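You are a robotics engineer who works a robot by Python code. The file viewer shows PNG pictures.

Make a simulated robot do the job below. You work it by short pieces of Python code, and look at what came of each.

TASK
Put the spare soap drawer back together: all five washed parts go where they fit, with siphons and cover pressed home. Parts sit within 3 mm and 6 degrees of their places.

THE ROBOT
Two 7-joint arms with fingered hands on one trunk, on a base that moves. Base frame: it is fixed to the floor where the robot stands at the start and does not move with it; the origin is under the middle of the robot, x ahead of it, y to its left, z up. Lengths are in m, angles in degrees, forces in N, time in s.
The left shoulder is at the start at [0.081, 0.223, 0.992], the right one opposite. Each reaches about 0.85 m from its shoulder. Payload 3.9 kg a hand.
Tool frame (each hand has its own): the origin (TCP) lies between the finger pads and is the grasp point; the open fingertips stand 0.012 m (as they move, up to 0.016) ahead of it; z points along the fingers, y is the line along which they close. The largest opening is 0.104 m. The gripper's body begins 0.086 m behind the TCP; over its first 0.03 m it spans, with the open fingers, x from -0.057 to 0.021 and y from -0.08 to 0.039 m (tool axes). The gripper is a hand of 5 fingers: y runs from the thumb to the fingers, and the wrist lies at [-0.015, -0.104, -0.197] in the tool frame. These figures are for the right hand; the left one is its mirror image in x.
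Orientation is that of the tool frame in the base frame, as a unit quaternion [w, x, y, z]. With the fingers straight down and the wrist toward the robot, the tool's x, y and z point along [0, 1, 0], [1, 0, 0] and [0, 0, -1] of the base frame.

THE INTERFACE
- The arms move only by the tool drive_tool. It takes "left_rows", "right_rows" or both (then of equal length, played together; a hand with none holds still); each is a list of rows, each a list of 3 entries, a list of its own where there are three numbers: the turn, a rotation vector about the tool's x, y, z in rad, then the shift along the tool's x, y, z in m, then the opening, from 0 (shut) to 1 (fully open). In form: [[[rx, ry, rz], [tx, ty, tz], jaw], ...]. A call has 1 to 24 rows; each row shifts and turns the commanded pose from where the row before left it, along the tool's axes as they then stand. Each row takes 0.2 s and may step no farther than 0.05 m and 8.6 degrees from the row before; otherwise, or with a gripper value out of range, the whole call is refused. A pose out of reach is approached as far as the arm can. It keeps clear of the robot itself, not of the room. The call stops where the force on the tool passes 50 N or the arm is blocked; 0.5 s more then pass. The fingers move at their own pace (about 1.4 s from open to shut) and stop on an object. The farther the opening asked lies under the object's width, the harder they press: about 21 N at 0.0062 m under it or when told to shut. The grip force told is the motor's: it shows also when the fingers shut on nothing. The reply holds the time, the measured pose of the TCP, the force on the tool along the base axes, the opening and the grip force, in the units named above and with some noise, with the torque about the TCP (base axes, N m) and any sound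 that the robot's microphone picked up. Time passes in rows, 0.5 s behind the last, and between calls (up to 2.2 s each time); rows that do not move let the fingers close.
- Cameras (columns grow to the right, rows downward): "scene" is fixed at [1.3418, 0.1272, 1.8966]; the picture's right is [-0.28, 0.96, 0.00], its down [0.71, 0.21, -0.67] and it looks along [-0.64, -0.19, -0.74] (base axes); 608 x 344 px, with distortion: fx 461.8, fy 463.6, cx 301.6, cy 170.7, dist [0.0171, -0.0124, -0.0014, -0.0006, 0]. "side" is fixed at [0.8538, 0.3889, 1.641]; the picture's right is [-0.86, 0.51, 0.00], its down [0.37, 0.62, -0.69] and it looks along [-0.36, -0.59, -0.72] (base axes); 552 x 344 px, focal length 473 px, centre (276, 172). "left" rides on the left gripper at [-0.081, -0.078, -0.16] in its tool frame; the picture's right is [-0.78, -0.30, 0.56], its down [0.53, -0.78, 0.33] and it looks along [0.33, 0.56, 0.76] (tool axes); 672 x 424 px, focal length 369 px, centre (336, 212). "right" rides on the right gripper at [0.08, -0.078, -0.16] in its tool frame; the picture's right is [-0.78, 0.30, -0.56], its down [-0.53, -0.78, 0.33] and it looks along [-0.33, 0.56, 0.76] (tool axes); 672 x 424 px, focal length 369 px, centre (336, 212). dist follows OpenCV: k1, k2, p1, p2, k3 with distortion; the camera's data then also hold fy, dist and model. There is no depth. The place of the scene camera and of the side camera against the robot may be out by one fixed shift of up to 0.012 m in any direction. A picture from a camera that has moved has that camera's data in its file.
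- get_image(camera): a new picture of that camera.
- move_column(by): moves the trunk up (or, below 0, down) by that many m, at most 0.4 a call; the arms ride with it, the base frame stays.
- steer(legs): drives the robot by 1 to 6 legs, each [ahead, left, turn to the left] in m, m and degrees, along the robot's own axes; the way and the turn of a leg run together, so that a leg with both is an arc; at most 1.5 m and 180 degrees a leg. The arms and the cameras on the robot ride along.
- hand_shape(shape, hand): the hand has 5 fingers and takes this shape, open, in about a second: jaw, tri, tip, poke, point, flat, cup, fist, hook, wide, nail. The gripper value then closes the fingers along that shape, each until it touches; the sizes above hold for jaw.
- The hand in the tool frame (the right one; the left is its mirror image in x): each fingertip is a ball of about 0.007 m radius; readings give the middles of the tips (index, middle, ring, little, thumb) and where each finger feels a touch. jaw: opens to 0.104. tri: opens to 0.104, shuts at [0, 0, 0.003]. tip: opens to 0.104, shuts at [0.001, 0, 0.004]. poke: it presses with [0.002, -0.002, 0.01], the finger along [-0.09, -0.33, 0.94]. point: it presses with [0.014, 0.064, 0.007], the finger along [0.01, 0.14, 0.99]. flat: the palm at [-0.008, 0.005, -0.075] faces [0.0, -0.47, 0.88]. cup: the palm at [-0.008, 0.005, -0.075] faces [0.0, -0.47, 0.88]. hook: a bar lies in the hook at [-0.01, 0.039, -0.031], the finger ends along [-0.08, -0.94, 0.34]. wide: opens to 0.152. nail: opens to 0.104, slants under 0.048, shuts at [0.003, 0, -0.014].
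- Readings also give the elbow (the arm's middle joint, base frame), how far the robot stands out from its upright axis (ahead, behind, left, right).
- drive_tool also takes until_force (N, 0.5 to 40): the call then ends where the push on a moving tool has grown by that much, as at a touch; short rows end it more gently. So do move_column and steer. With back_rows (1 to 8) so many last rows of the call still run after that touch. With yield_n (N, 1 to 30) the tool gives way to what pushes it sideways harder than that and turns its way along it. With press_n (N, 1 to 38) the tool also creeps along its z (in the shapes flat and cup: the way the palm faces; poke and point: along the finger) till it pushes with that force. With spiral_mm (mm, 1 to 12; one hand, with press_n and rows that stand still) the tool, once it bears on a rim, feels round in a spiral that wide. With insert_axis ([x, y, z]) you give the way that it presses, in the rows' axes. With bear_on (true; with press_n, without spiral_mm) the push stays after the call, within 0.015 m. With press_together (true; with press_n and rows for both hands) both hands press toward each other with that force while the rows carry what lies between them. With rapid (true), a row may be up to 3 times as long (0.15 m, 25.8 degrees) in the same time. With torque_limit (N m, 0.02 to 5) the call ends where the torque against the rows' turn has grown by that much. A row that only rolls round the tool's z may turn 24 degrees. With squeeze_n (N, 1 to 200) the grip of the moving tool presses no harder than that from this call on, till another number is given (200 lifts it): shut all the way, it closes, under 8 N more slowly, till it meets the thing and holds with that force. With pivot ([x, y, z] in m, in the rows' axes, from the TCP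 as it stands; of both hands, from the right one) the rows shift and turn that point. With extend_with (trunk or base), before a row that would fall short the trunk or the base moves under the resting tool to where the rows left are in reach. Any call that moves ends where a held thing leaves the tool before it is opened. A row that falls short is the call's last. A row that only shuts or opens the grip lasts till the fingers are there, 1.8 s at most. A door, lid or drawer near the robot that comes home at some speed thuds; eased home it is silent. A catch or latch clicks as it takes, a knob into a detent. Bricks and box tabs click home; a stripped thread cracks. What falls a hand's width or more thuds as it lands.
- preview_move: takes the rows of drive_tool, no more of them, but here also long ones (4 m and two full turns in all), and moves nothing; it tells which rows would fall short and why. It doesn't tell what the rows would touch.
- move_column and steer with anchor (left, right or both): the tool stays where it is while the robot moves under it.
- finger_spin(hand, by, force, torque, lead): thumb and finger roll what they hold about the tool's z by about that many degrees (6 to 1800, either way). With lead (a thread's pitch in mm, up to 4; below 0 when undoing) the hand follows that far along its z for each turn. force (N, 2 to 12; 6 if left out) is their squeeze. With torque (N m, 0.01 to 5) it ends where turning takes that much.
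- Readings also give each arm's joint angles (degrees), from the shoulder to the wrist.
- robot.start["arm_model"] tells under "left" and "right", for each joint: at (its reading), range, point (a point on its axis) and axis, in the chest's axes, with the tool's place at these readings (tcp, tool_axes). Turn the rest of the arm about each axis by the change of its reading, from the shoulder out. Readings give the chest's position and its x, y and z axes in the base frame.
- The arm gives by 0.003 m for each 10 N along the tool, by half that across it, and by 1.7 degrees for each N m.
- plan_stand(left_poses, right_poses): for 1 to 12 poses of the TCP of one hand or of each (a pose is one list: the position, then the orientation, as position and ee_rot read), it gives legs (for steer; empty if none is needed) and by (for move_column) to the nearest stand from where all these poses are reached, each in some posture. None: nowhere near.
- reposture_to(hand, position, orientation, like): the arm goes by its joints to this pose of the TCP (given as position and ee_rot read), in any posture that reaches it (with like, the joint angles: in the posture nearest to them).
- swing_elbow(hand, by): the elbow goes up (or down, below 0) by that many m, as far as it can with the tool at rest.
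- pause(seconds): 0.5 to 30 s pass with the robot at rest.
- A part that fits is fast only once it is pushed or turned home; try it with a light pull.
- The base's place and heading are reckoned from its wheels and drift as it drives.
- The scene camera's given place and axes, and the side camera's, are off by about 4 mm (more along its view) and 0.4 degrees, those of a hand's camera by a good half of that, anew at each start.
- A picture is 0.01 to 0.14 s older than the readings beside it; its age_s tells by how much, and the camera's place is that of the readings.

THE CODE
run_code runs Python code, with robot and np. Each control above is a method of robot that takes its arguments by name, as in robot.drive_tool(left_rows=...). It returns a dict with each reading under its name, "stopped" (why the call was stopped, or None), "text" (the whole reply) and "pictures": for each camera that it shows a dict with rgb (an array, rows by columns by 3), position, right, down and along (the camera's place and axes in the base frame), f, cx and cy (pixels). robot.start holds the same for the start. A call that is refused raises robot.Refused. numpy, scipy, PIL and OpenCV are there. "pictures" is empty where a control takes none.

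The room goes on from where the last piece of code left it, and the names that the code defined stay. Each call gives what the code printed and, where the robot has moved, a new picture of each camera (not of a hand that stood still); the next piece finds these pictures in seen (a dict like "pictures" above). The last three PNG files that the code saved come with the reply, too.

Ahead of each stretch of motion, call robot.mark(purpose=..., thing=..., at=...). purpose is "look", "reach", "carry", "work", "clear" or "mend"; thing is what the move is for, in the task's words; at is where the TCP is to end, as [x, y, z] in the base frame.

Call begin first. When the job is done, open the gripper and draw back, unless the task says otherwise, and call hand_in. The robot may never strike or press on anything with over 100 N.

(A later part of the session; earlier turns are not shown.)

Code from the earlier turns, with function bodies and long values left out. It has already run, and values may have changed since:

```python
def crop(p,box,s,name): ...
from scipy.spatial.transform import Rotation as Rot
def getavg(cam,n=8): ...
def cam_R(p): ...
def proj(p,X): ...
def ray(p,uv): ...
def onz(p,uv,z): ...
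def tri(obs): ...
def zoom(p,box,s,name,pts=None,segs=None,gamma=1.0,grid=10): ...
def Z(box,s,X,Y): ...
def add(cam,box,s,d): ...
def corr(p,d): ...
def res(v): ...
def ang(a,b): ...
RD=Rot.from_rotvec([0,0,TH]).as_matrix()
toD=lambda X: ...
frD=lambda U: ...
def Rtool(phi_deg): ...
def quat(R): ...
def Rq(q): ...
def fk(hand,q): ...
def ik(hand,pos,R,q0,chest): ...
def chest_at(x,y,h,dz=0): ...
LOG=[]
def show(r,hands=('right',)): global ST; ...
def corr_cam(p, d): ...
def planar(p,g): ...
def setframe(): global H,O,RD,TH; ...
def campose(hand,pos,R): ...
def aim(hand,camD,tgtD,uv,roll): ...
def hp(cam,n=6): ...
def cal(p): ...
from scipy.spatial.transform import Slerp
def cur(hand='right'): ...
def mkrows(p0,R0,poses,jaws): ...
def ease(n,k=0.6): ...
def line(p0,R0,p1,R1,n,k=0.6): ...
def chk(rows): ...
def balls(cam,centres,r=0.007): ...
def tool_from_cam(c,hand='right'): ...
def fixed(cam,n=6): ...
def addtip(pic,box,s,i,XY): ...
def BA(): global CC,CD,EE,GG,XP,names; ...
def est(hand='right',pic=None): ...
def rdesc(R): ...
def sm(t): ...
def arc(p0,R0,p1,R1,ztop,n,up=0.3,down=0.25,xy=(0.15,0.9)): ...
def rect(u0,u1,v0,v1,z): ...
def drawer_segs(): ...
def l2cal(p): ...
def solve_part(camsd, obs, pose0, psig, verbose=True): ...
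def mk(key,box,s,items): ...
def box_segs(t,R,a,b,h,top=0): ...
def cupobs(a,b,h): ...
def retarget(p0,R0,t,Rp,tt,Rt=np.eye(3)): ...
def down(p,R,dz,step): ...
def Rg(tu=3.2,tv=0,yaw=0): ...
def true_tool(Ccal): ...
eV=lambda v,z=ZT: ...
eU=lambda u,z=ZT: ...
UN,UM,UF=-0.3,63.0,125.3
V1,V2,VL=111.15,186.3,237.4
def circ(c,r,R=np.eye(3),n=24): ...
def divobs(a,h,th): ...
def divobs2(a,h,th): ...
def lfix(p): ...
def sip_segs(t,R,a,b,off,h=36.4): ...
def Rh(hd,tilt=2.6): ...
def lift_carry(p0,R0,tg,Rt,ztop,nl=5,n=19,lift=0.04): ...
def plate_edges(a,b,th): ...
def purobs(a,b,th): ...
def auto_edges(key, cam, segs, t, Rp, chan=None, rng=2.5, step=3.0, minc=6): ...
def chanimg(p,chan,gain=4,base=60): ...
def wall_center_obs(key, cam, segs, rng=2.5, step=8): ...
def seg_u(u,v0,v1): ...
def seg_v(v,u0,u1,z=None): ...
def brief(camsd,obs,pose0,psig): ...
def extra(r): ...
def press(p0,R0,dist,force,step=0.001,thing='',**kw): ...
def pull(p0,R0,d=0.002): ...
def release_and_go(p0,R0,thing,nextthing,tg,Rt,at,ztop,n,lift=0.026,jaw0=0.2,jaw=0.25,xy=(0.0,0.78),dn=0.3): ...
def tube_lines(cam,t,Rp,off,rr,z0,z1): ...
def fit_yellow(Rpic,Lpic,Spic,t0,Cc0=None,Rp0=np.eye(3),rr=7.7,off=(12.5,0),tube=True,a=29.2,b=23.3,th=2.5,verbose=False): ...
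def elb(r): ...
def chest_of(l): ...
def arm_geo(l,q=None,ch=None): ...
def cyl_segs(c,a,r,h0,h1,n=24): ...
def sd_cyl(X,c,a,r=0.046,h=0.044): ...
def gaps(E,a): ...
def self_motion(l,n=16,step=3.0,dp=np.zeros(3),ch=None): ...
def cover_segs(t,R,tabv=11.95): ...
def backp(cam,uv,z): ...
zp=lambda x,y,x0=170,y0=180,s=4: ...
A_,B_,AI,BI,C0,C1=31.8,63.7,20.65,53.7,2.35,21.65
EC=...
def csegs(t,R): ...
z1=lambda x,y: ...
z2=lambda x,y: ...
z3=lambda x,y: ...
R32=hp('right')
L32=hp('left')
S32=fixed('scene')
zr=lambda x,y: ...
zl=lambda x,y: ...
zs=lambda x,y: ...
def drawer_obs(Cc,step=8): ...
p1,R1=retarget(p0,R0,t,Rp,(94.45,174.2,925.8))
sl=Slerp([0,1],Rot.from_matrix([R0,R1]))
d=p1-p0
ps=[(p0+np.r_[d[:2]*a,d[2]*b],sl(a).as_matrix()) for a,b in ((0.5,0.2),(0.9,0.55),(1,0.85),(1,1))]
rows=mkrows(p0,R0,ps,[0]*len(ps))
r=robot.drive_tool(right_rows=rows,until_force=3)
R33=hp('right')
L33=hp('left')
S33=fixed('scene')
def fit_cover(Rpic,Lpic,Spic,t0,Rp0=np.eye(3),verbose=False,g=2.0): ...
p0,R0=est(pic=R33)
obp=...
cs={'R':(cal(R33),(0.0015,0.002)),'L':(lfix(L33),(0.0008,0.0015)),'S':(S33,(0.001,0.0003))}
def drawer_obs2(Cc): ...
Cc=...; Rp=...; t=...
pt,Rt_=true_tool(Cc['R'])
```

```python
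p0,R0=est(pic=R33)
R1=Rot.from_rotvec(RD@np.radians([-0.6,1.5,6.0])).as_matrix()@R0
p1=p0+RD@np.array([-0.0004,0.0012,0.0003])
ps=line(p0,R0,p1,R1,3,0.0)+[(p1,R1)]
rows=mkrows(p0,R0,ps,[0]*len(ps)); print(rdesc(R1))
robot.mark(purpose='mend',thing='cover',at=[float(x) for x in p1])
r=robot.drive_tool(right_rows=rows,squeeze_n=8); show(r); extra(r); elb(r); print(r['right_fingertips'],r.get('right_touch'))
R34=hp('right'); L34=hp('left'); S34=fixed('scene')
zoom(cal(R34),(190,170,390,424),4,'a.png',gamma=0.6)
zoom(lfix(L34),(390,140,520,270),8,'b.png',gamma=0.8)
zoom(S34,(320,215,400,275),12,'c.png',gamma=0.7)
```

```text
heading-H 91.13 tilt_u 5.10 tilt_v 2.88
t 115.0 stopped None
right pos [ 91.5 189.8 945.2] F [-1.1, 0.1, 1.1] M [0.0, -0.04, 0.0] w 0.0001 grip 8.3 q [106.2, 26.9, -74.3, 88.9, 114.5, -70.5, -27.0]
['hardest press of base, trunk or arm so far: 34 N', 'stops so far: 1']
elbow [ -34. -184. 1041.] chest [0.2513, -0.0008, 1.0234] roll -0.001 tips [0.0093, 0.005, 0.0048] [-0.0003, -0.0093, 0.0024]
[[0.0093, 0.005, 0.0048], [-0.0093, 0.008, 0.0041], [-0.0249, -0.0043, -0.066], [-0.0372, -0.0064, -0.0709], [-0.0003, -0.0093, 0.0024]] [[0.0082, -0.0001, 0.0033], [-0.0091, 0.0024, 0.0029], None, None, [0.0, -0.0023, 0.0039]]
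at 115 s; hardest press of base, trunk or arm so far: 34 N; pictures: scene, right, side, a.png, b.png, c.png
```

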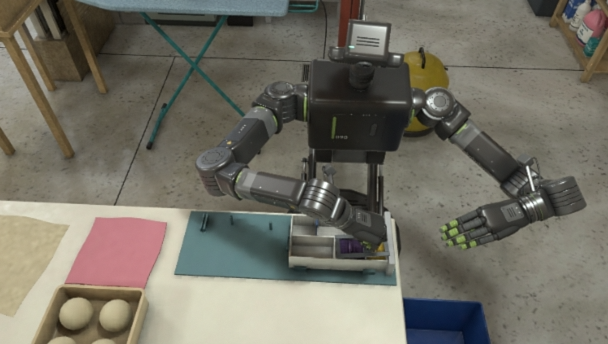

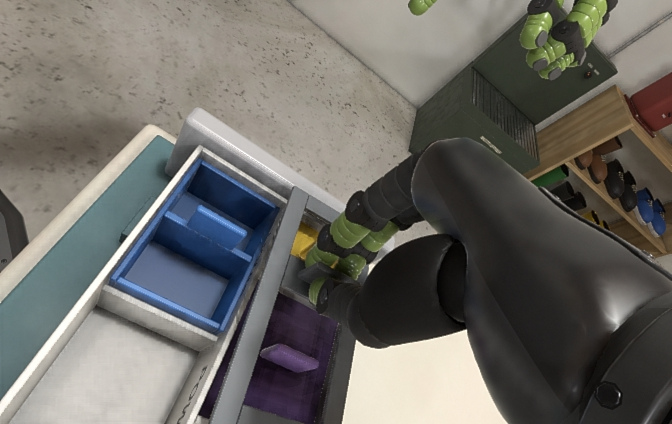

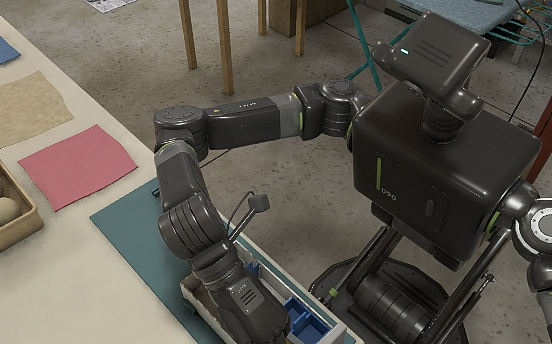

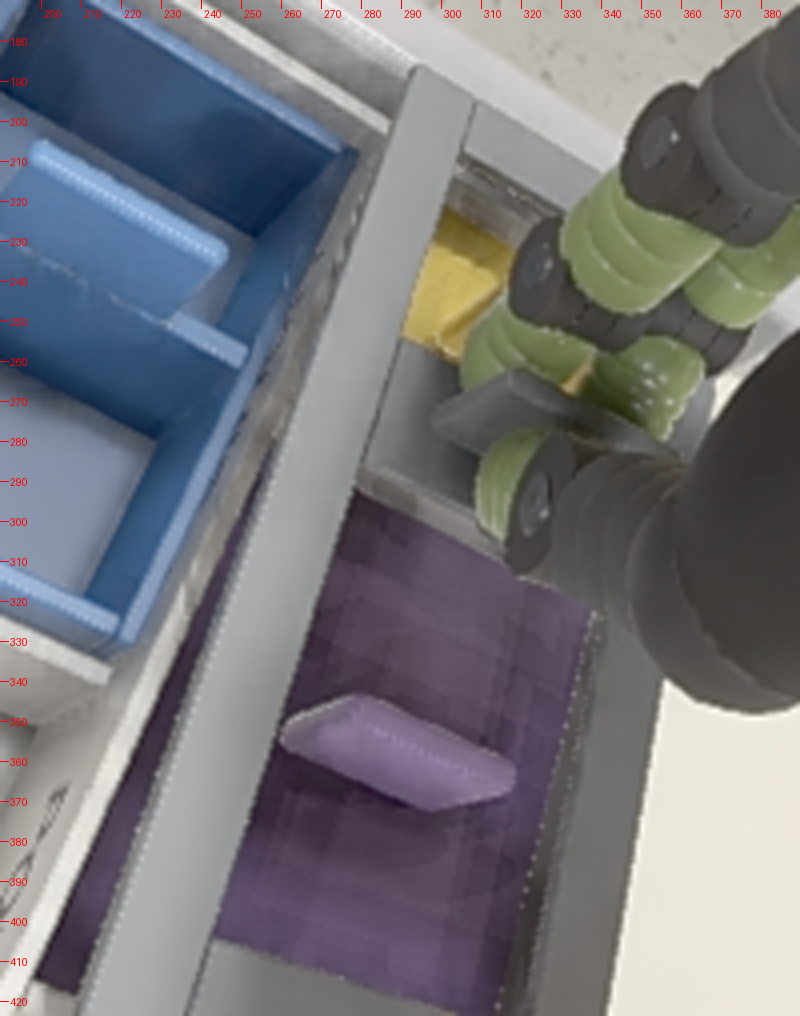

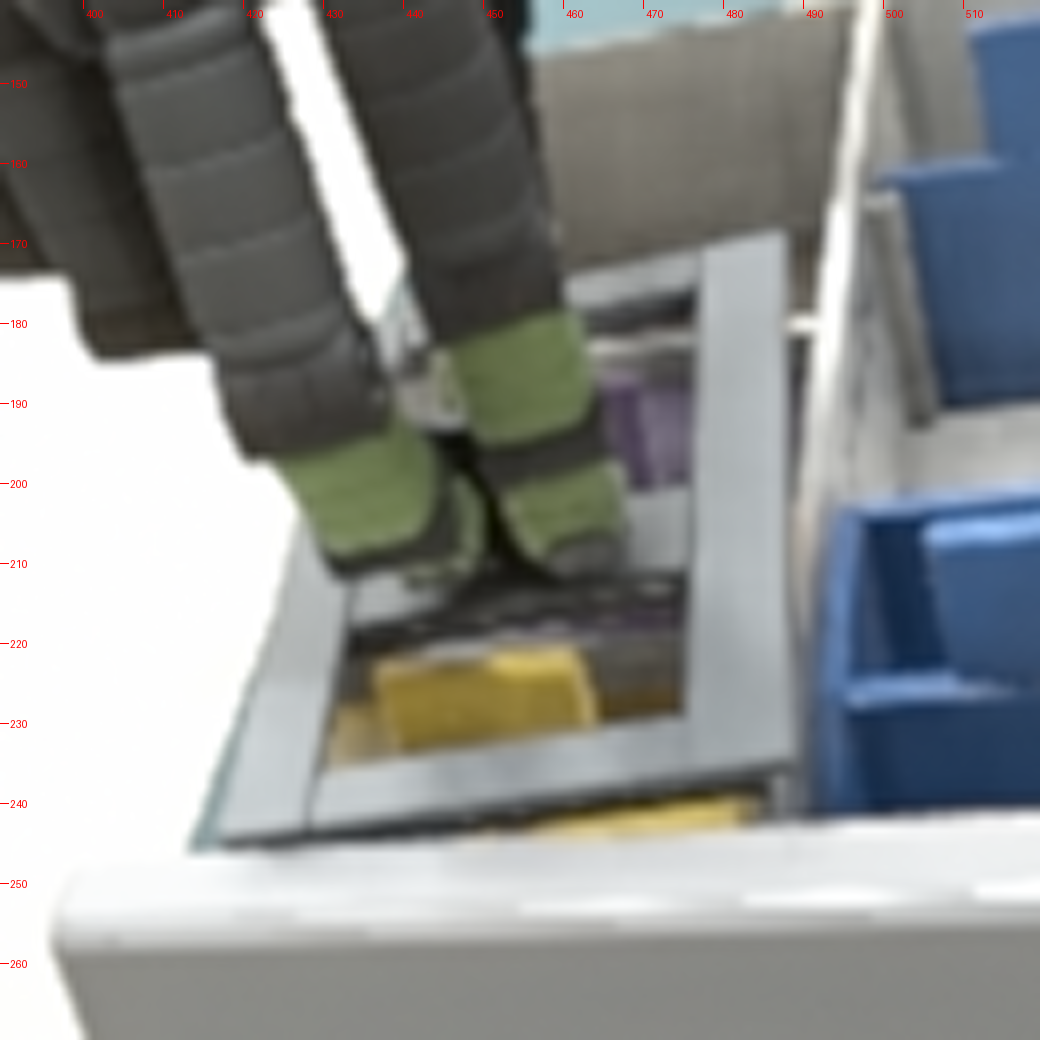

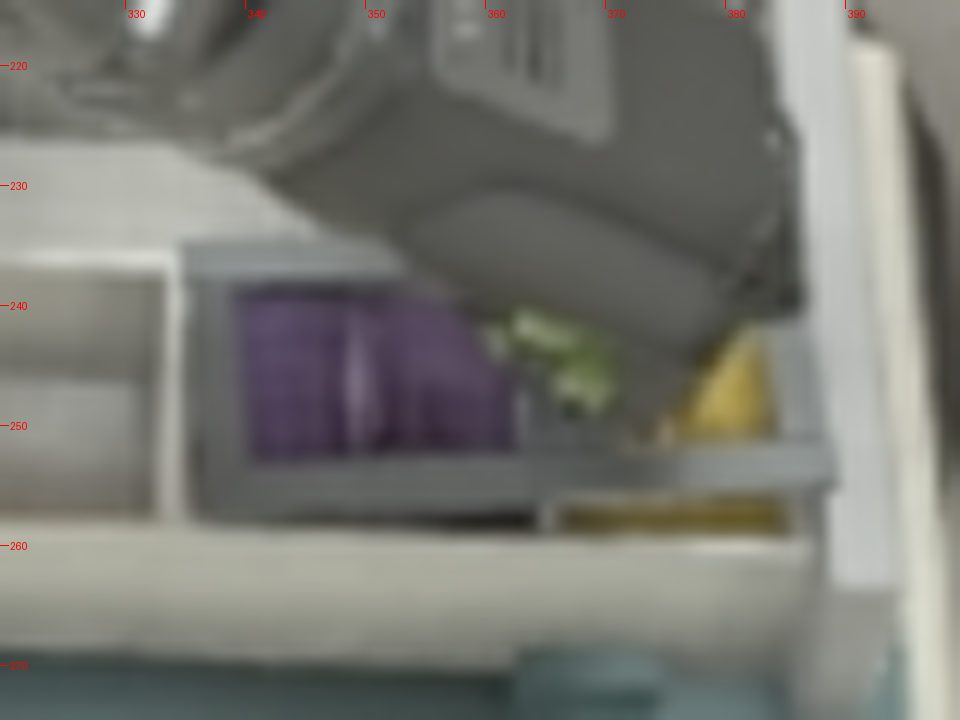

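```python
obp=[('R','P',(-A_,B_,0),zr(417,64)),('R','P',(-AI,B_,0),zr(477,101)),('R','P',(-AI,BI,0),zr(461,150)),('R','P',(-AI,C1,0),zr(403,337)),('R','P',(-AI,C0,0),zr(364,465)),
     ('R','P',(-AI,-BI,0),zr(213,938)),('R','P',EC['Fo'],zr(663,686)),('R','P',EC['Fo'],zr(607,1005)),('R','P',EC['Ri'],zr(480,1012)),
     ('L','P',(-A_,-B_,0),zl(785,229)),('L','P',(-A_,B_,0),zl(794,755)),('L','P',(A_,B_,0),zl(215,837)),('L','P',(-AI,BI,0),zl(686,715)),('L','P',(AI,BI,0),zl(322,771)),('L','P',(-AI,-BI,0),zl(699,286)),('L','P',(-AI,C1,0),zl(690,569)),('L','P',(AI,C1,0),zl(346,624)),
     ('S','P',(-A_,-B_,0),zs(183,242),0.7),('S','P',(AI,-BI,0),zs(245,462),0.7),('S','P',(AI,BI,0),zs(783,438),0.7),('S','P',(A_,B_,0),zs(835,482),0.7)]
def drawer_obs2(Cc):
    ob=wall_center_obs('R',Cc['R'],[seg_u(UN,80,232),seg_u(UM,112,150),seg_v(VL,5,52)],rng=3.5)
    ob+=wall_center_obs('L',Cc['L'],[seg_u(UN,10,200),seg_u(UM,20,130),seg_v(0,5,55)])
    ob+=wall_center_obs('S',Cc['S'],[seg_u(UM,10,100),seg_v(0,5,120),seg_v(V1,75,118)],rng=1,step=4)
    return ob
cs={'R':(cal(R34),(0.0015,0.002)),'L':(lfix(L34),(0.0008,0.0015)),'S':(S34,(0.001,0.0003))}; Cc={k:v[0] for k,v in cs.items()}
for it in range(2):
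    t,Rp,Cc=solve_part(cs,drawer_obs2(Cc)+obp,(94,175,931,0,0,6),(5,5,5,5,5,8),verbose=it==1)
zoom(Cc['R'],(190,170,390,424),4,'a.png',gamma=0.6,segs=csegs(t,Rp))
zoom(Cc['L'],(390,140,520,270),8,'b.png',gamma=0.8,segs=csegs(t,Rp))
for s in ((-1,-1),(-1,1),(1,-1),(1,1)): print(s,(t+Rp@[A_*s[0],B_*s[1],0]).round(1))
pt,Rt_=true_tool(Cc['R']); print(toD(pt),rdesc(Rt_)); print('TCP in part',Rp.T@(toD(pt)-t))
t2,Rp2,Cc2=fit_cover(R34,L34,S34,tuple(t),Rp)
```

```text
part [ 93.56 176.4  930.19] rot(u,v,z) [1.54 2.55 4.96] sd [0.16 0.31 0.33] [0.25 0.35 0.14]
  R [2.  0.3 0.8] [ 0.15 -0.25 -0.18] [[-0.0], [-0.1], [-0.0], [-0.1], [-0.2], [-0.2], [-0.2], [0.1], [0.2], [0.2], [0.1], [0.2], [-0.1], [-0.0], [-0.2], [-0.3], [0.2], [0.2], [0.1], [0.1], [-0.0], [-0.1], [-0.0], [-0.1], [-0.3], [-0.1, -0.1], [0.1, -0.1], [0.1, 0.4], [0.0, -0.4], [-0.3, -0.4], [-0.0, -0.1], [0.1], [-0.3], [-2.3]]
  L [0.2 0.1 0.1] [-0.   -0.07 -0.02] [[0.1], [0.3], [0.6], [0.1], [0.0], [-0.0], [0.0], [-0.1], [0.0], [-0.1], [-0.1], [0.1], [0.1], [0.2], [-0.1], [0.0], [0.0], [0.0], [-0.0], [-0.1], [-0.6, 0.8], [-0.2, -0.0], [0.4, -0.3], [-0.1, 0.4], [-0.1, 0.1], [-0.3, -0.2], [-0.1, -0.3], [0.5, 0.1]]
  S [-0.4  0.4 -0.2] [ 0.  0. -0.] [[0.1], [0.0], [0.2], [0.4], [-0.0], [-0.2], [-0.1], [0.2], [0.1], [0.0], [0.1], [-0.2], [-0.5], [-0.4], [-0.4], [0.3], [0.5], [0.5], [-0.5, 0.1], [0.2, 0.3], [-0.3, 0.4], [0.2, 0.7]]
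(-1, -1) [ 67.4 110.2 929.7]
(-1, 1) [ 56.4 237.1 933.4]
(1, -1) [130.7 115.7 927. ]
(1, 1) [119.7 242.6 930.6]
[ 93.257  188.0444 943.5167] heading-H 90.64 tilt_u 5.27 tilt_v 2.68
TCP in part [ 0.1361 12.0108 13.0034]
part [ 93.27 176.85 930.98] rot [1.31 2.27 4.59]
at 115 s; hardest press of base, trunk or arm so far: 34 N; pictures: a.png, b.png
```

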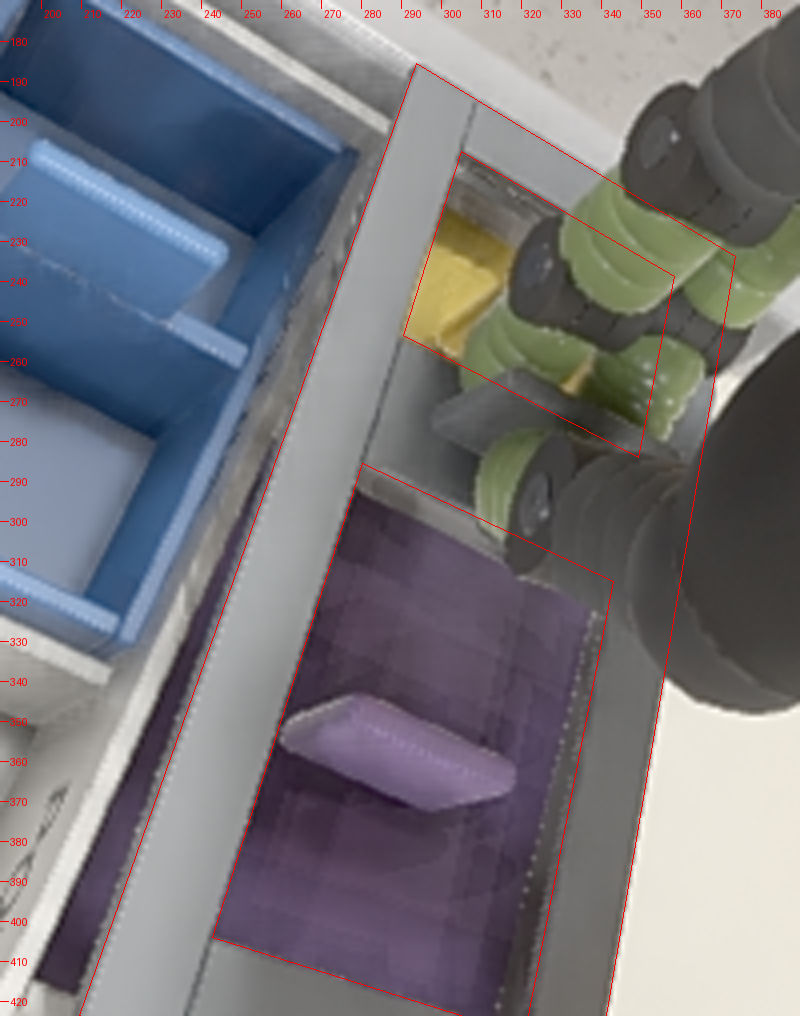

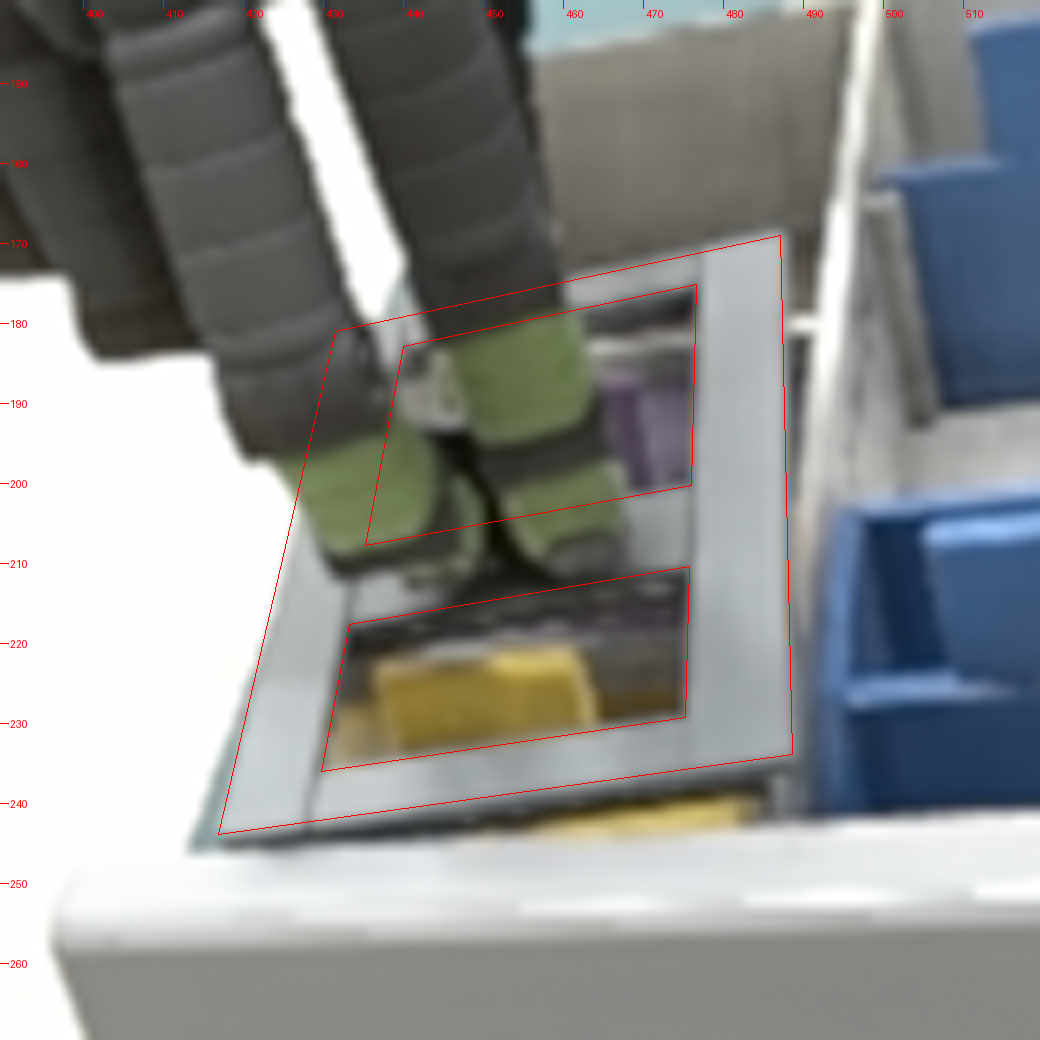

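```python
tm=(t+t2)/2; Rm_=Rot.from_matrix([Rp,Rp2]).mean().as_matrix()
p0,R0=est(pic=R34)
p1,R1=retarget(p0,R0,tm,Rm_,(94.45,174.1,926.0))
print(toD(p0),toD(p1),rdesc(R1))
sl=Slerp([0,1],Rot.from_matrix([R0,R1])); d=p1-p0
ps=[(p0+np.r_[d[:2]*a,d[2]*b],sl(a).as_matrix()) for a,b in ((0.35,0.0),(0.75,0.1),(1,0.4),(1,0.8),(1,1))]
rows=mkrows(p0,R0,ps,[0]*len(ps))
robot.mark(purpose='carry',thing='cover',at=[float(x) for x in p1+[0,0,-0.0075]])
r=robot.drive_tool(right_rows=rows); show(r); extra(r); elb(r); print(r['right_fingertips'],r.get('right_touch'))
R35=hp('right'); L35=hp('left'); S35=fixed('scene')
t,Rp,Cc=fit_cover(R35,L35,S35,(94.45,174.1,926.0),verbose=False)
t,Rp,Cc=fit_cover(R35,L35,S35,tuple(t),Rp,verbose=True)
zoom(Cc['R'],(190,170,390,424),4,'a.png',gamma=0.6,segs=csegs(t,Rp))
zoom(Cc['L'],(390,140,520,270),8,'b.png',gamma=0.8,segs=csegs(t,Rp))
zoom(Cc['S'],(320,215,400,275),12,'c.png',gamma=0.7)
pt,Rt_=true_tool(Cc['R']); p0,R0=est(pic=R35); print(toD(pt),rdesc(Rt_),toD(p0))
```

```text
[ 90.8586 188.3567 943.8142] [ 92.3441 186.3548 938.8304] heading-H 86.41 tilt_u 3.91 tilt_v 0.03
t 116.3 stopped None
right pos [ 91.3 186.6 940.6] F [1.0, 0.4, 0.8] M [0.0, -0.02, -0.03] w 0.0007 grip 7.7 q [107.4, 28.5, -75.9, 93.0, 109.7, -67.5, -20.7]
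['hardest press of base, trunk or arm so far: 34 N', 'stops so far: 1']
elbow [ -39. -191. 1045.] chest [0.2514, -0.0008, 1.0234] roll -0.0011 tips [0.0093, 0.005, 0.0048] [-0.0003, -0.0093, 0.0024]
[[0.0093, 0.005, 0.0048], [-0.0093, 0.008, 0.0041], [-0.0249, -0.0043, -0.066], [-0.0372, -0.0064, -0.0709], [-0.0003, -0.0093, 0.0024]] [[0.0077, 0.0004, 0.0043], [-0.0087, 0.0026, 0.0032], None, None, [0.0013, -0.003, 0.002]]
part [ 94.31 173.51 926.8 ] rot [-0.1   0.66  0.56]
part [ 94.28 173.5  926.88] rot(u,v,z) [-0.09  0.61  0.6 ] sd [0.14 0.31 0.28] [0.17 0.28 0.17]
  R [0.6 0.2 0.4] [ 0.07 -0.05 -0.42] [[0.3], [0.4], [0.3], [0.6], [0.6], [0.5], [0.4], [-0.0], [0.1], [-0.0], [-1.8], [0.0], [0.0], [-0.1], [-1.8], [-1.7], [-0.3], [-2.0], [-1.9], [-0.0], [0.1], [0.1], [0.0], [-0.0], [0.0], [-0.0], [-0.0], [-0.0], [-0.1], [-0.1], [-0.3], [-0.1], [-0.1], [0.0], [-0.1], [0.1], [-0.1], [0.1], [0.2], [-0.1], [-0.0], [-0.0], [-0.6], [-0.0], [0.1], [0.0], [0.1], [-0.4], [0.4], [-0.1], [-0.3], [0.8], [-0.1], [-0.0], [-0.1], [-0.0], [0.0], [0.1], [0.1], [0.1], [0.1], [0.1], [0.1], [-0.1], [-0.1], [-1.7], [-0.1], [-0.1], [-0.0], [-0.1], [0.8], [0.9]]
  L [ 0.2 -0.2  0.1] [ 0.01 -0.05 -0.07] [[-0.0], [0.2], [0.3], [0.1], [0.1], [-0.1], [0.0], [-0.1], [-0.1], [-0.0], [-0.1], [0.1], [0.1], [-0.3], [-0.7], [0.1], [0.0], [0.2], [0.0], [0.3], [0.3], [0.0], [-0.1], [0.1], [0.1], [0.2], [-0.2], [-0.1], [-0.2], [0.0], [0.1], [0.1], [-0.2], [-0.1], [-0.0], [-0.2], [-0.1], [-0.0], [-0.3], [-0.2], [1.3], [-0.1], [-0.1], [0.0], [0.2], [0.1], [0.1]]
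  S [-0.4  0.1 -0.1] [ 0.  0. -0.] [[-0.3], [0.4], [0.8], [0.6], [-0.1], [0.1], [0.1], [-0.2], [-0.6], [-0.5], [-0.4], [-0.2], [0.1], [-0.0], [0.0], [0.2], [0.1], [0.1], [-0.2], [-0.3]]
part [ 94.28 173.5  926.88] rot [-0.09  0.61  0.6 ]
[ 95.1558 185.5232 939.0366] heading-H 86.05 tilt_u 4.04 tilt_v 0.21 [ 93.1704 185.9912 939.7641]
at 116 s; hardest press of base, trunk or arm so far: 34 N; pictures: scene, right, side, a.png, b.png, c.png
```

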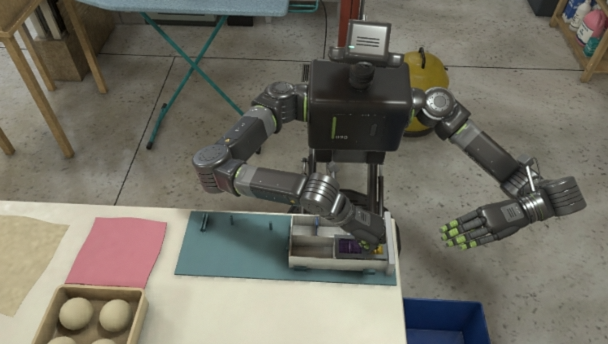

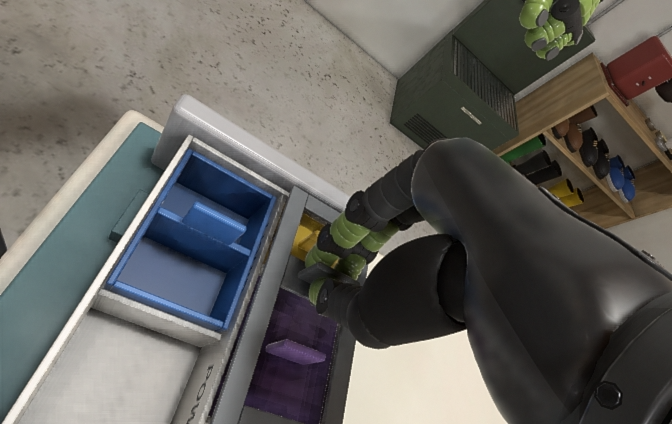

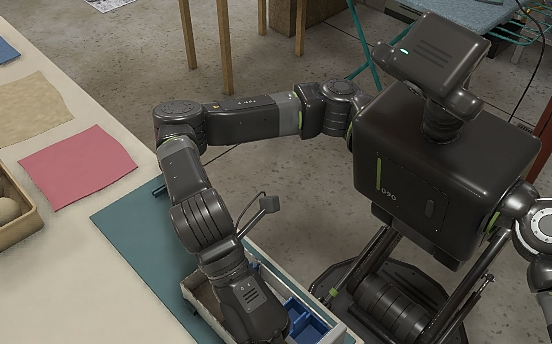

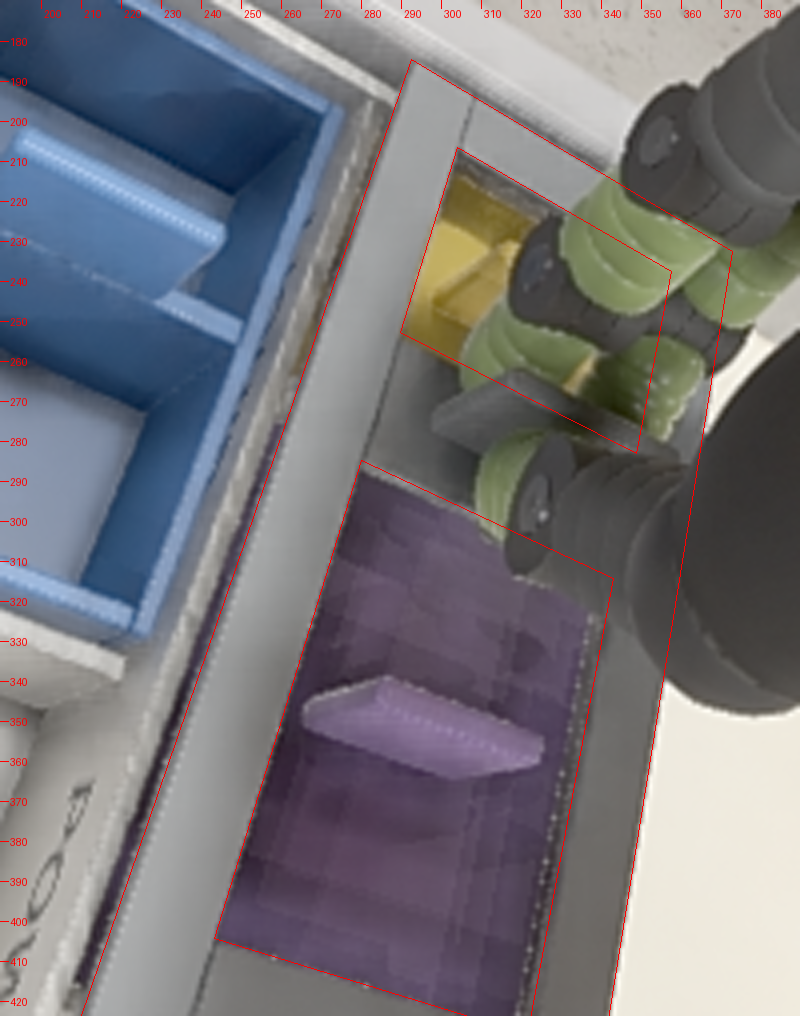

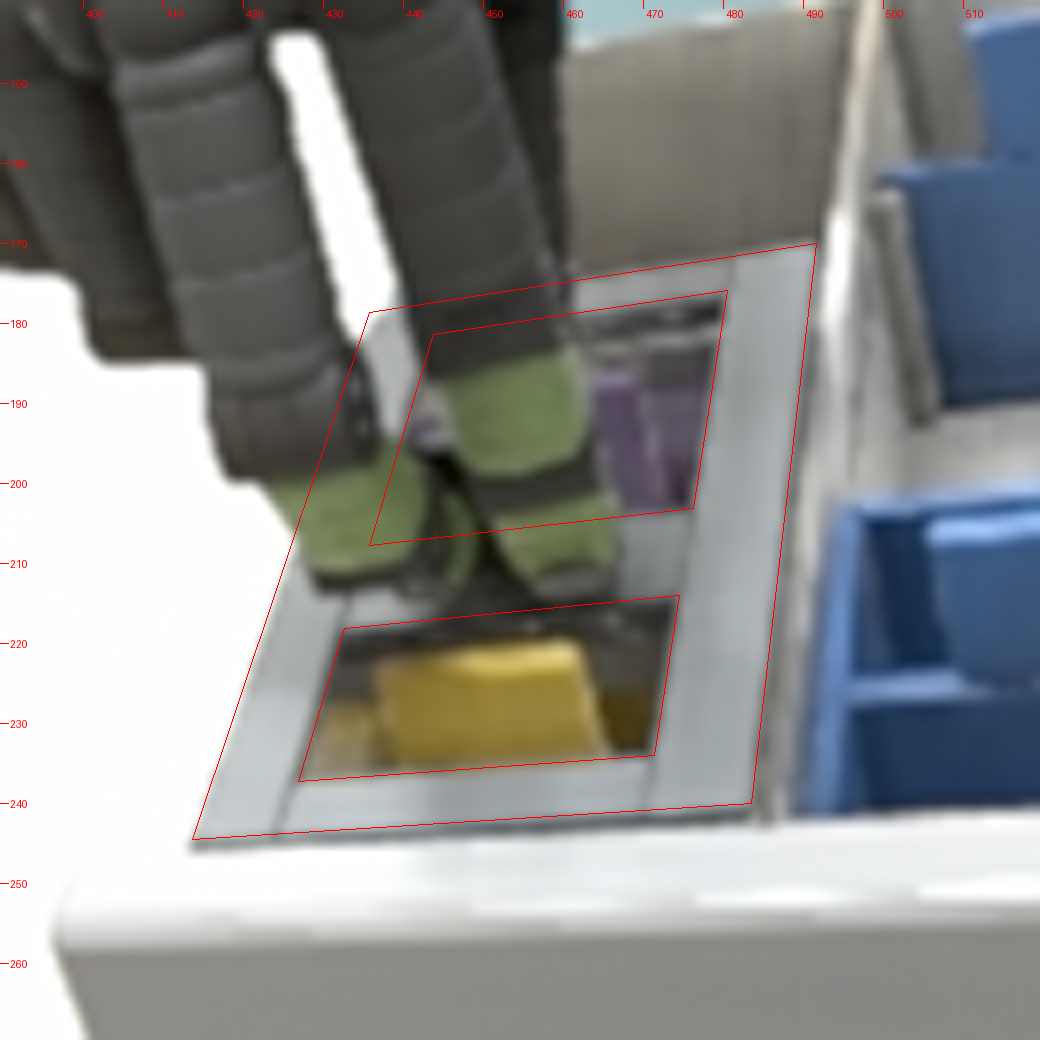

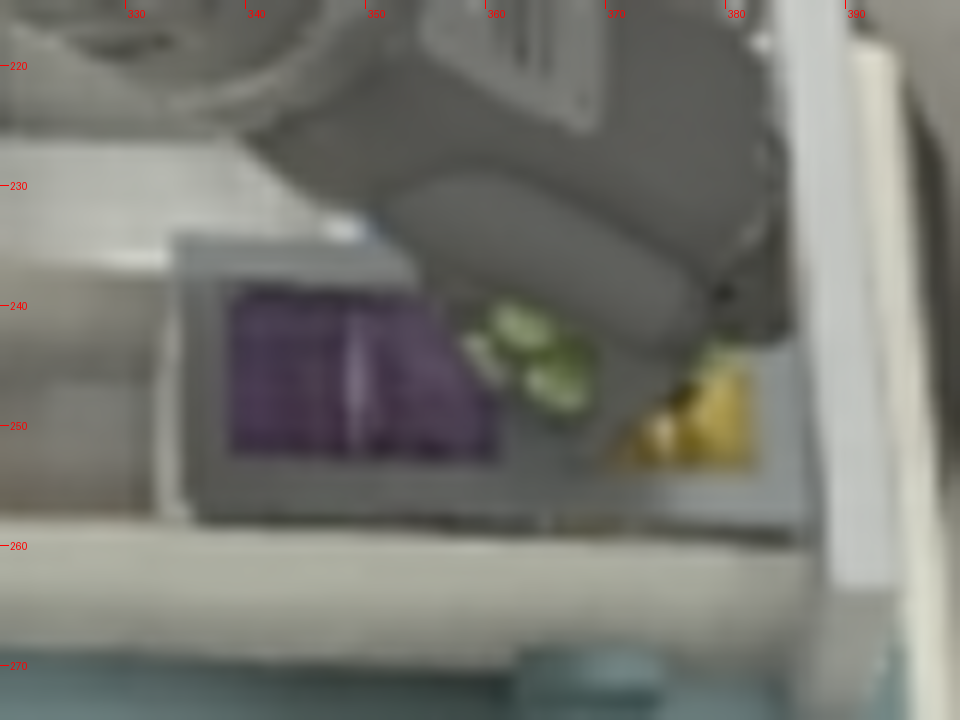

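```python
p1,R1=retarget(p0,R0,t,Rp,(94.4,173.9,t[2]-1.5))
ps=line(p0,R0,p1,R1,2,0.0)+down(p1,R1,0.009,0.0013)
rows=mkrows(p0,R0,ps,[0]*len(ps)); print(len(rows),toD(ps[-1][0]),rdesc(R1))
robot.mark(purpose='carry',thing='cover',at=[float(x) for x in p1+[0,0,-0.007]])
r=robot.drive_tool(right_rows=rows,until_force=3); show(r); extra(r); elb(r); print(r['right_fingertips'],r.get('right_touch'))
R36=hp('right'); L36=hp('left'); S36=fixed('scene')
pn,Rn=est(pic=R36); dz=toD(pn)[2]-toD(p0)[2]; print(toD(pn),dz)
def drawer_obs(Cc,step=8):
    ob=wall_center_obs('R',Cc['R'],[seg_u(UN,80,232),seg_v(VL,5,55),seg_v(148.4,6,52,900)][:2],rng=3.5)
    ob+=wall_center_obs('L',Cc['L'],[seg_u(UN,10,200),seg_u(UM,20,100),seg_v(0,5,55)])
    ob+=wall_center_obs('S',Cc['S'],[seg_u(UM,10,100),seg_v(0,5,120)],rng=1,step=4)
    return ob
t,Rp,Cc=fit_cover(R36,L36,S36,(94.4,174.1,t[2]+dz))
t,Rp,Cc=fit_cover(R36,L36,S36,tuple(t),Rp)
zoom(Cc['R'],(190,170,390,424),4,'a.png',gamma=0.6,segs=csegs(t,Rp))
zoom(Cc['L'],(390,140,520,270),8,'b.png',gamma=0.8,segs=csegs(t,Rp))
zoom(Cc['S'],(320,215,400,275),12,'c.png',gamma=0.7)
```

```text
9 [ 93.2861 186.3874 929.272 ] heading-H 85.86 tilt_u 4.08 tilt_v -0.57
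t 118.8 stopped stopped in row 9 (right hand): the force on the tool changed by as much as was asked; the commanded pose now lies on the row's line, as far along as the tool got
right pos [ 90.7 188.7 932.5] F [-1.0, -0.1, 0.7] M [-0.01, -0.01, 0.02] w 0.0008 grip 8.0 q [106.7, 28.8, -76.4, 94.1, 108.1, -66.3, -19.8]
['heard: snap', 'hardest press of base, trunk or arm so far: 34 N', 'stops so far: 1', "stopped in row 9 (right hand): the force on the tool changed by as much as was asked; the commanded pose now lies on the row's line, as far along as the tool got"]
elbow [ -37. -194. 1042.] chest [0.251, -0.0008, 1.0234] roll -0.0011 tips [0.0093, 0.005, 0.0048] [0.0003, -0.0084, 0.0023]
[[0.0093, 0.005, 0.0048], [-0.0093, 0.008, 0.0041], [-0.0249, -0.0043, -0.066], [-0.0372, -0.0064, -0.0709], [0.0003, -0.0084, 0.0023]] [[0.0078, 0.0006, 0.0041], [-0.0094, 0.0021, 0.0028], None, None, [0.0015, -0.0027, 0.0023]]
[ 92.6012 186.906  931.9076] -7.85645232057982
part [ 93.99 175.33 919.15] rot [-0.62 -0.14 -0.17]
part [ 94.02 175.39 919.13] rot [-0.67 -0.11 -0.2 ]
at 119 s; hardest press of base, trunk or arm so far: 34 N; pictures: scene, right, side, a.png, b.png, c.png
```

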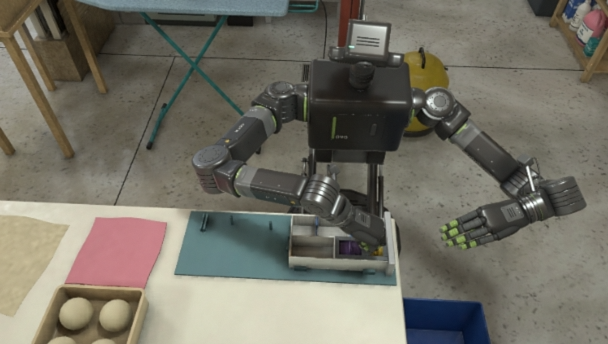

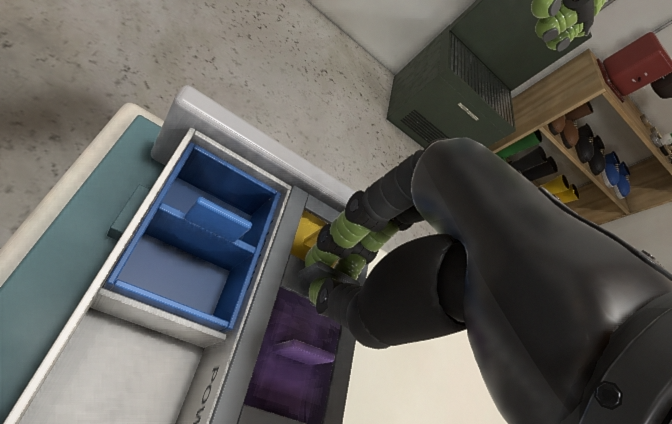

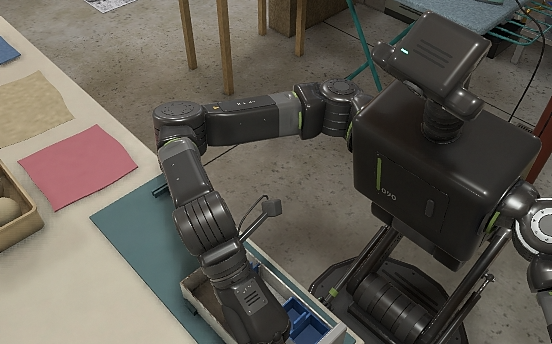

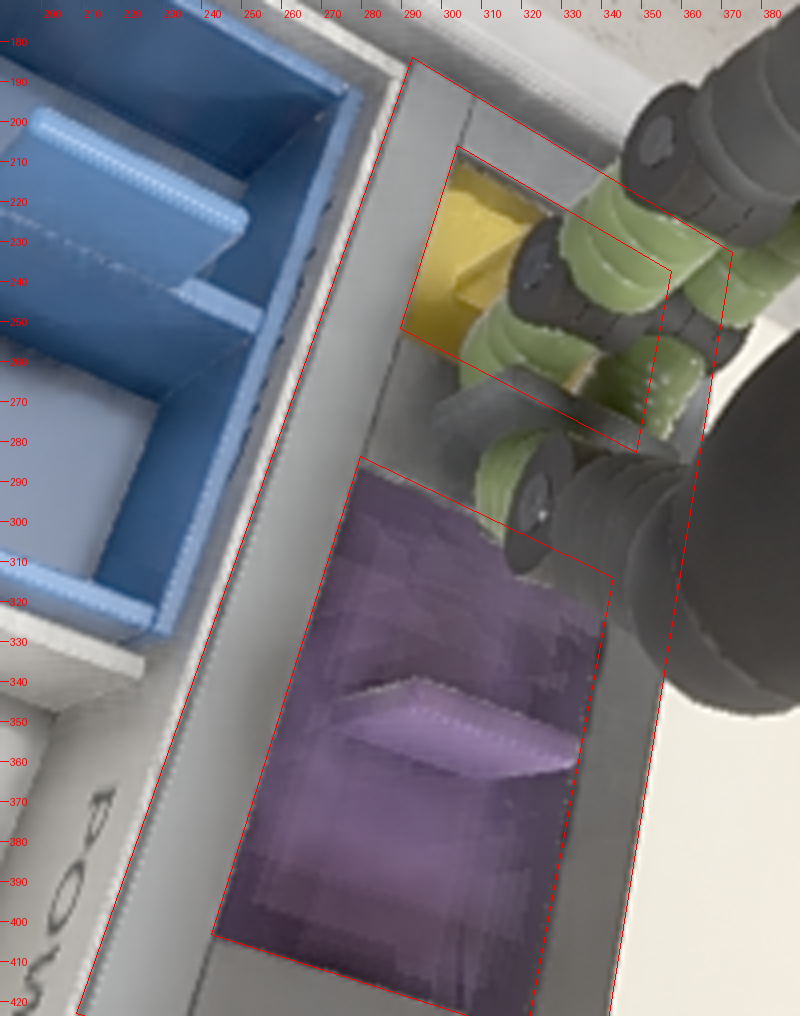

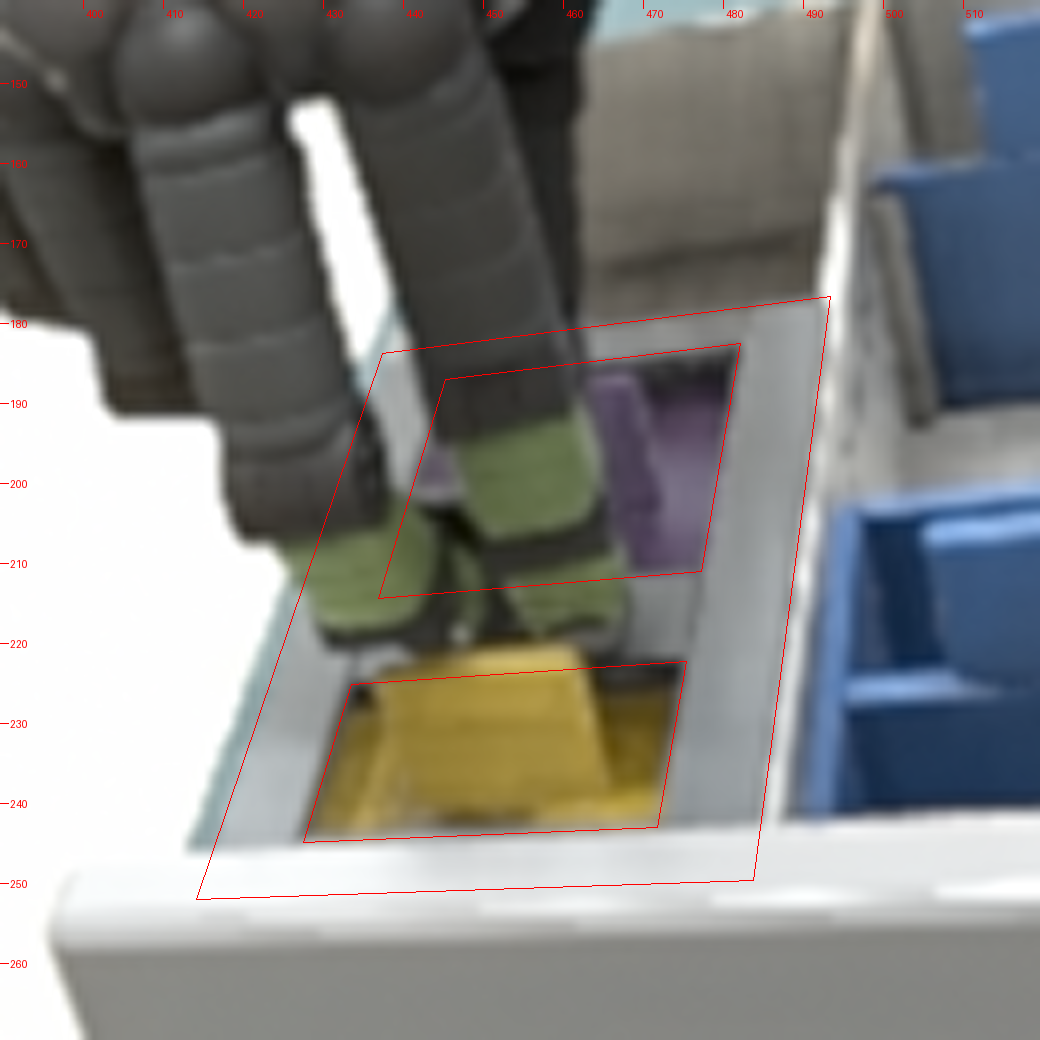

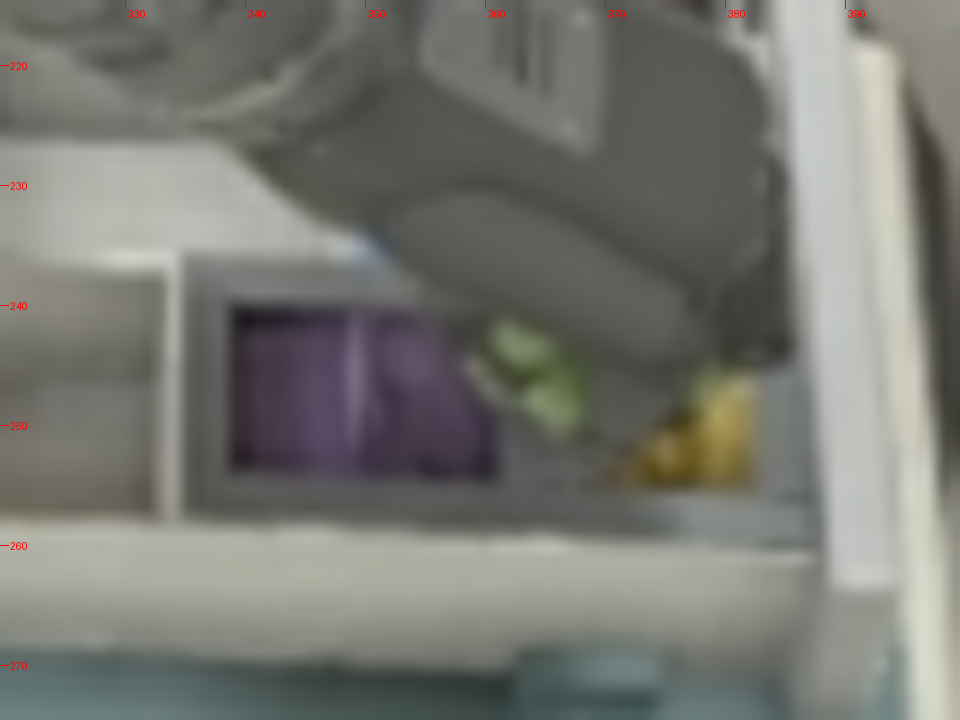

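```python
p0,R0=pn,Rn
robot.mark(purpose='work',thing='cover',at=[float(x) for x in p0+[0,0,-0.001]])
r=press(p0,R0,0.0105,11,0.0015); elb(r); print(r['right_fingertips'])
```

```text
t 120.7 stopped stopped in row 7 (right hand): the force on the tool changed by as much as was asked; the commanded pose now lies on the row's line, as far along as the tool got
right pos [ 90.7 188.9 932.3] F [0.9, 0.0, 1.8] M [0.0, -0.02, -0.02] w 0.0 grip 8.0 q [106.4, 29.0, -76.0, 94.6, 107.7, -66.0, -19.6]
['hardest press of base, trunk or arm so far: 34 N', 'stops so far: 1', "stopped in row 7 (right hand): the force on the tool changed by as much as was asked; the commanded pose now lies on the row's line, as far along as the tool got"]
[[0.0077, -0.0002, 0.0046], [-0.0099, 0.0026, 0.0033], None, None, [0.0006, -0.0028, 0.0037]]
elbow [ -37. -195. 1043.] chest [0.2511, -0.0009, 1.0233] roll -0.001 tips [0.0093, 0.005, 0.0048] [-0.0005, -0.0079, 0.0025]
[[0.0093, 0.005, 0.0048], [-0.0093, 0.008, 0.0041], [-0.0249, -0.0043, -0.066], [-0.0372, -0.0064, -0.0709], [-0.0005, -0.0079, 0.0025]]
at 121 s; hardest press of base, trunk or arm so far: 34 N; pictures: scene, side
```

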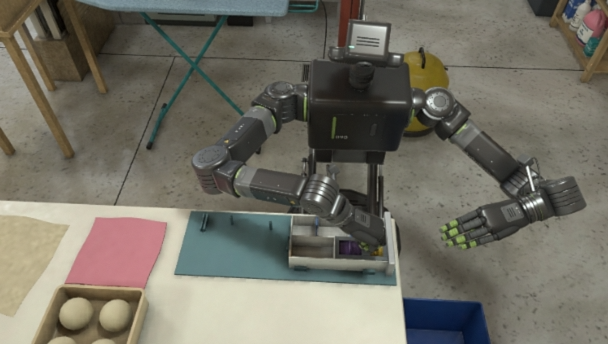

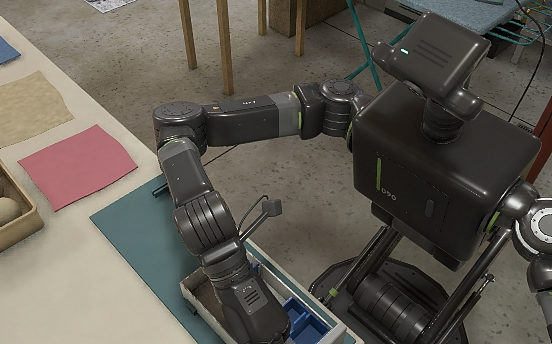

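```python
p0,R0=est(); print(toD(p0))
robot.mark(purpose='work',thing='cover',at=[float(x) for x in p0+[0,0,0.001]])
r=pull(p0,R0,0.0025); elb(r)
R37=hp('right'); L37=hp('left'); S37=fixed('scene')
t,Rp,Cc=fit_cover(R37,L37,S37,(94.2,174.8,919.0))
t,Rp,Cc=fit_cover(R37,L37,S37,tuple(t),Rp)
p0,R0=est(pic=R37); print(toD(p0),rdesc(R0))
```

```text
[ 92.8502 187.5092 932.2823]
t 122.1 stopped None
right pos [ 91.5 187.1 932.8] F [-0.7, -0.2, -3.3] M [-0.01, 0.01, 0.0] w 0.0 grip 7.7 q [106.7, 28.9, -76.1, 94.6, 107.6, -66.5, -19.3]
['hardest press of base, trunk or arm so far: 34 N', 'stops so far: 1']
['left_mean force: [0.08, -0.07, -0.01]', 'right_mean force: [-0.36, 0.12, -3.21]']
elbow [ -38. -191. 1043.] chest [0.2516, -0.0007, 1.0234] roll -0.0011 tips [0.0093, 0.005, 0.0048] [-0.0005, -0.0079, 0.0025]
part [ 93.99 175.21 919.31] rot [-0.61 -0.31 -0.21]
part [ 93.98 175.21 919.32] rot [-0.61 -0.3  -0.21]
[ 92.5783 186.5827 932.5861] heading-H 85.67 tilt_u 3.79 tilt_v -0.66
at 122 s; hardest press of base, trunk or arm so far: 34 N; pictures: scene, side
```

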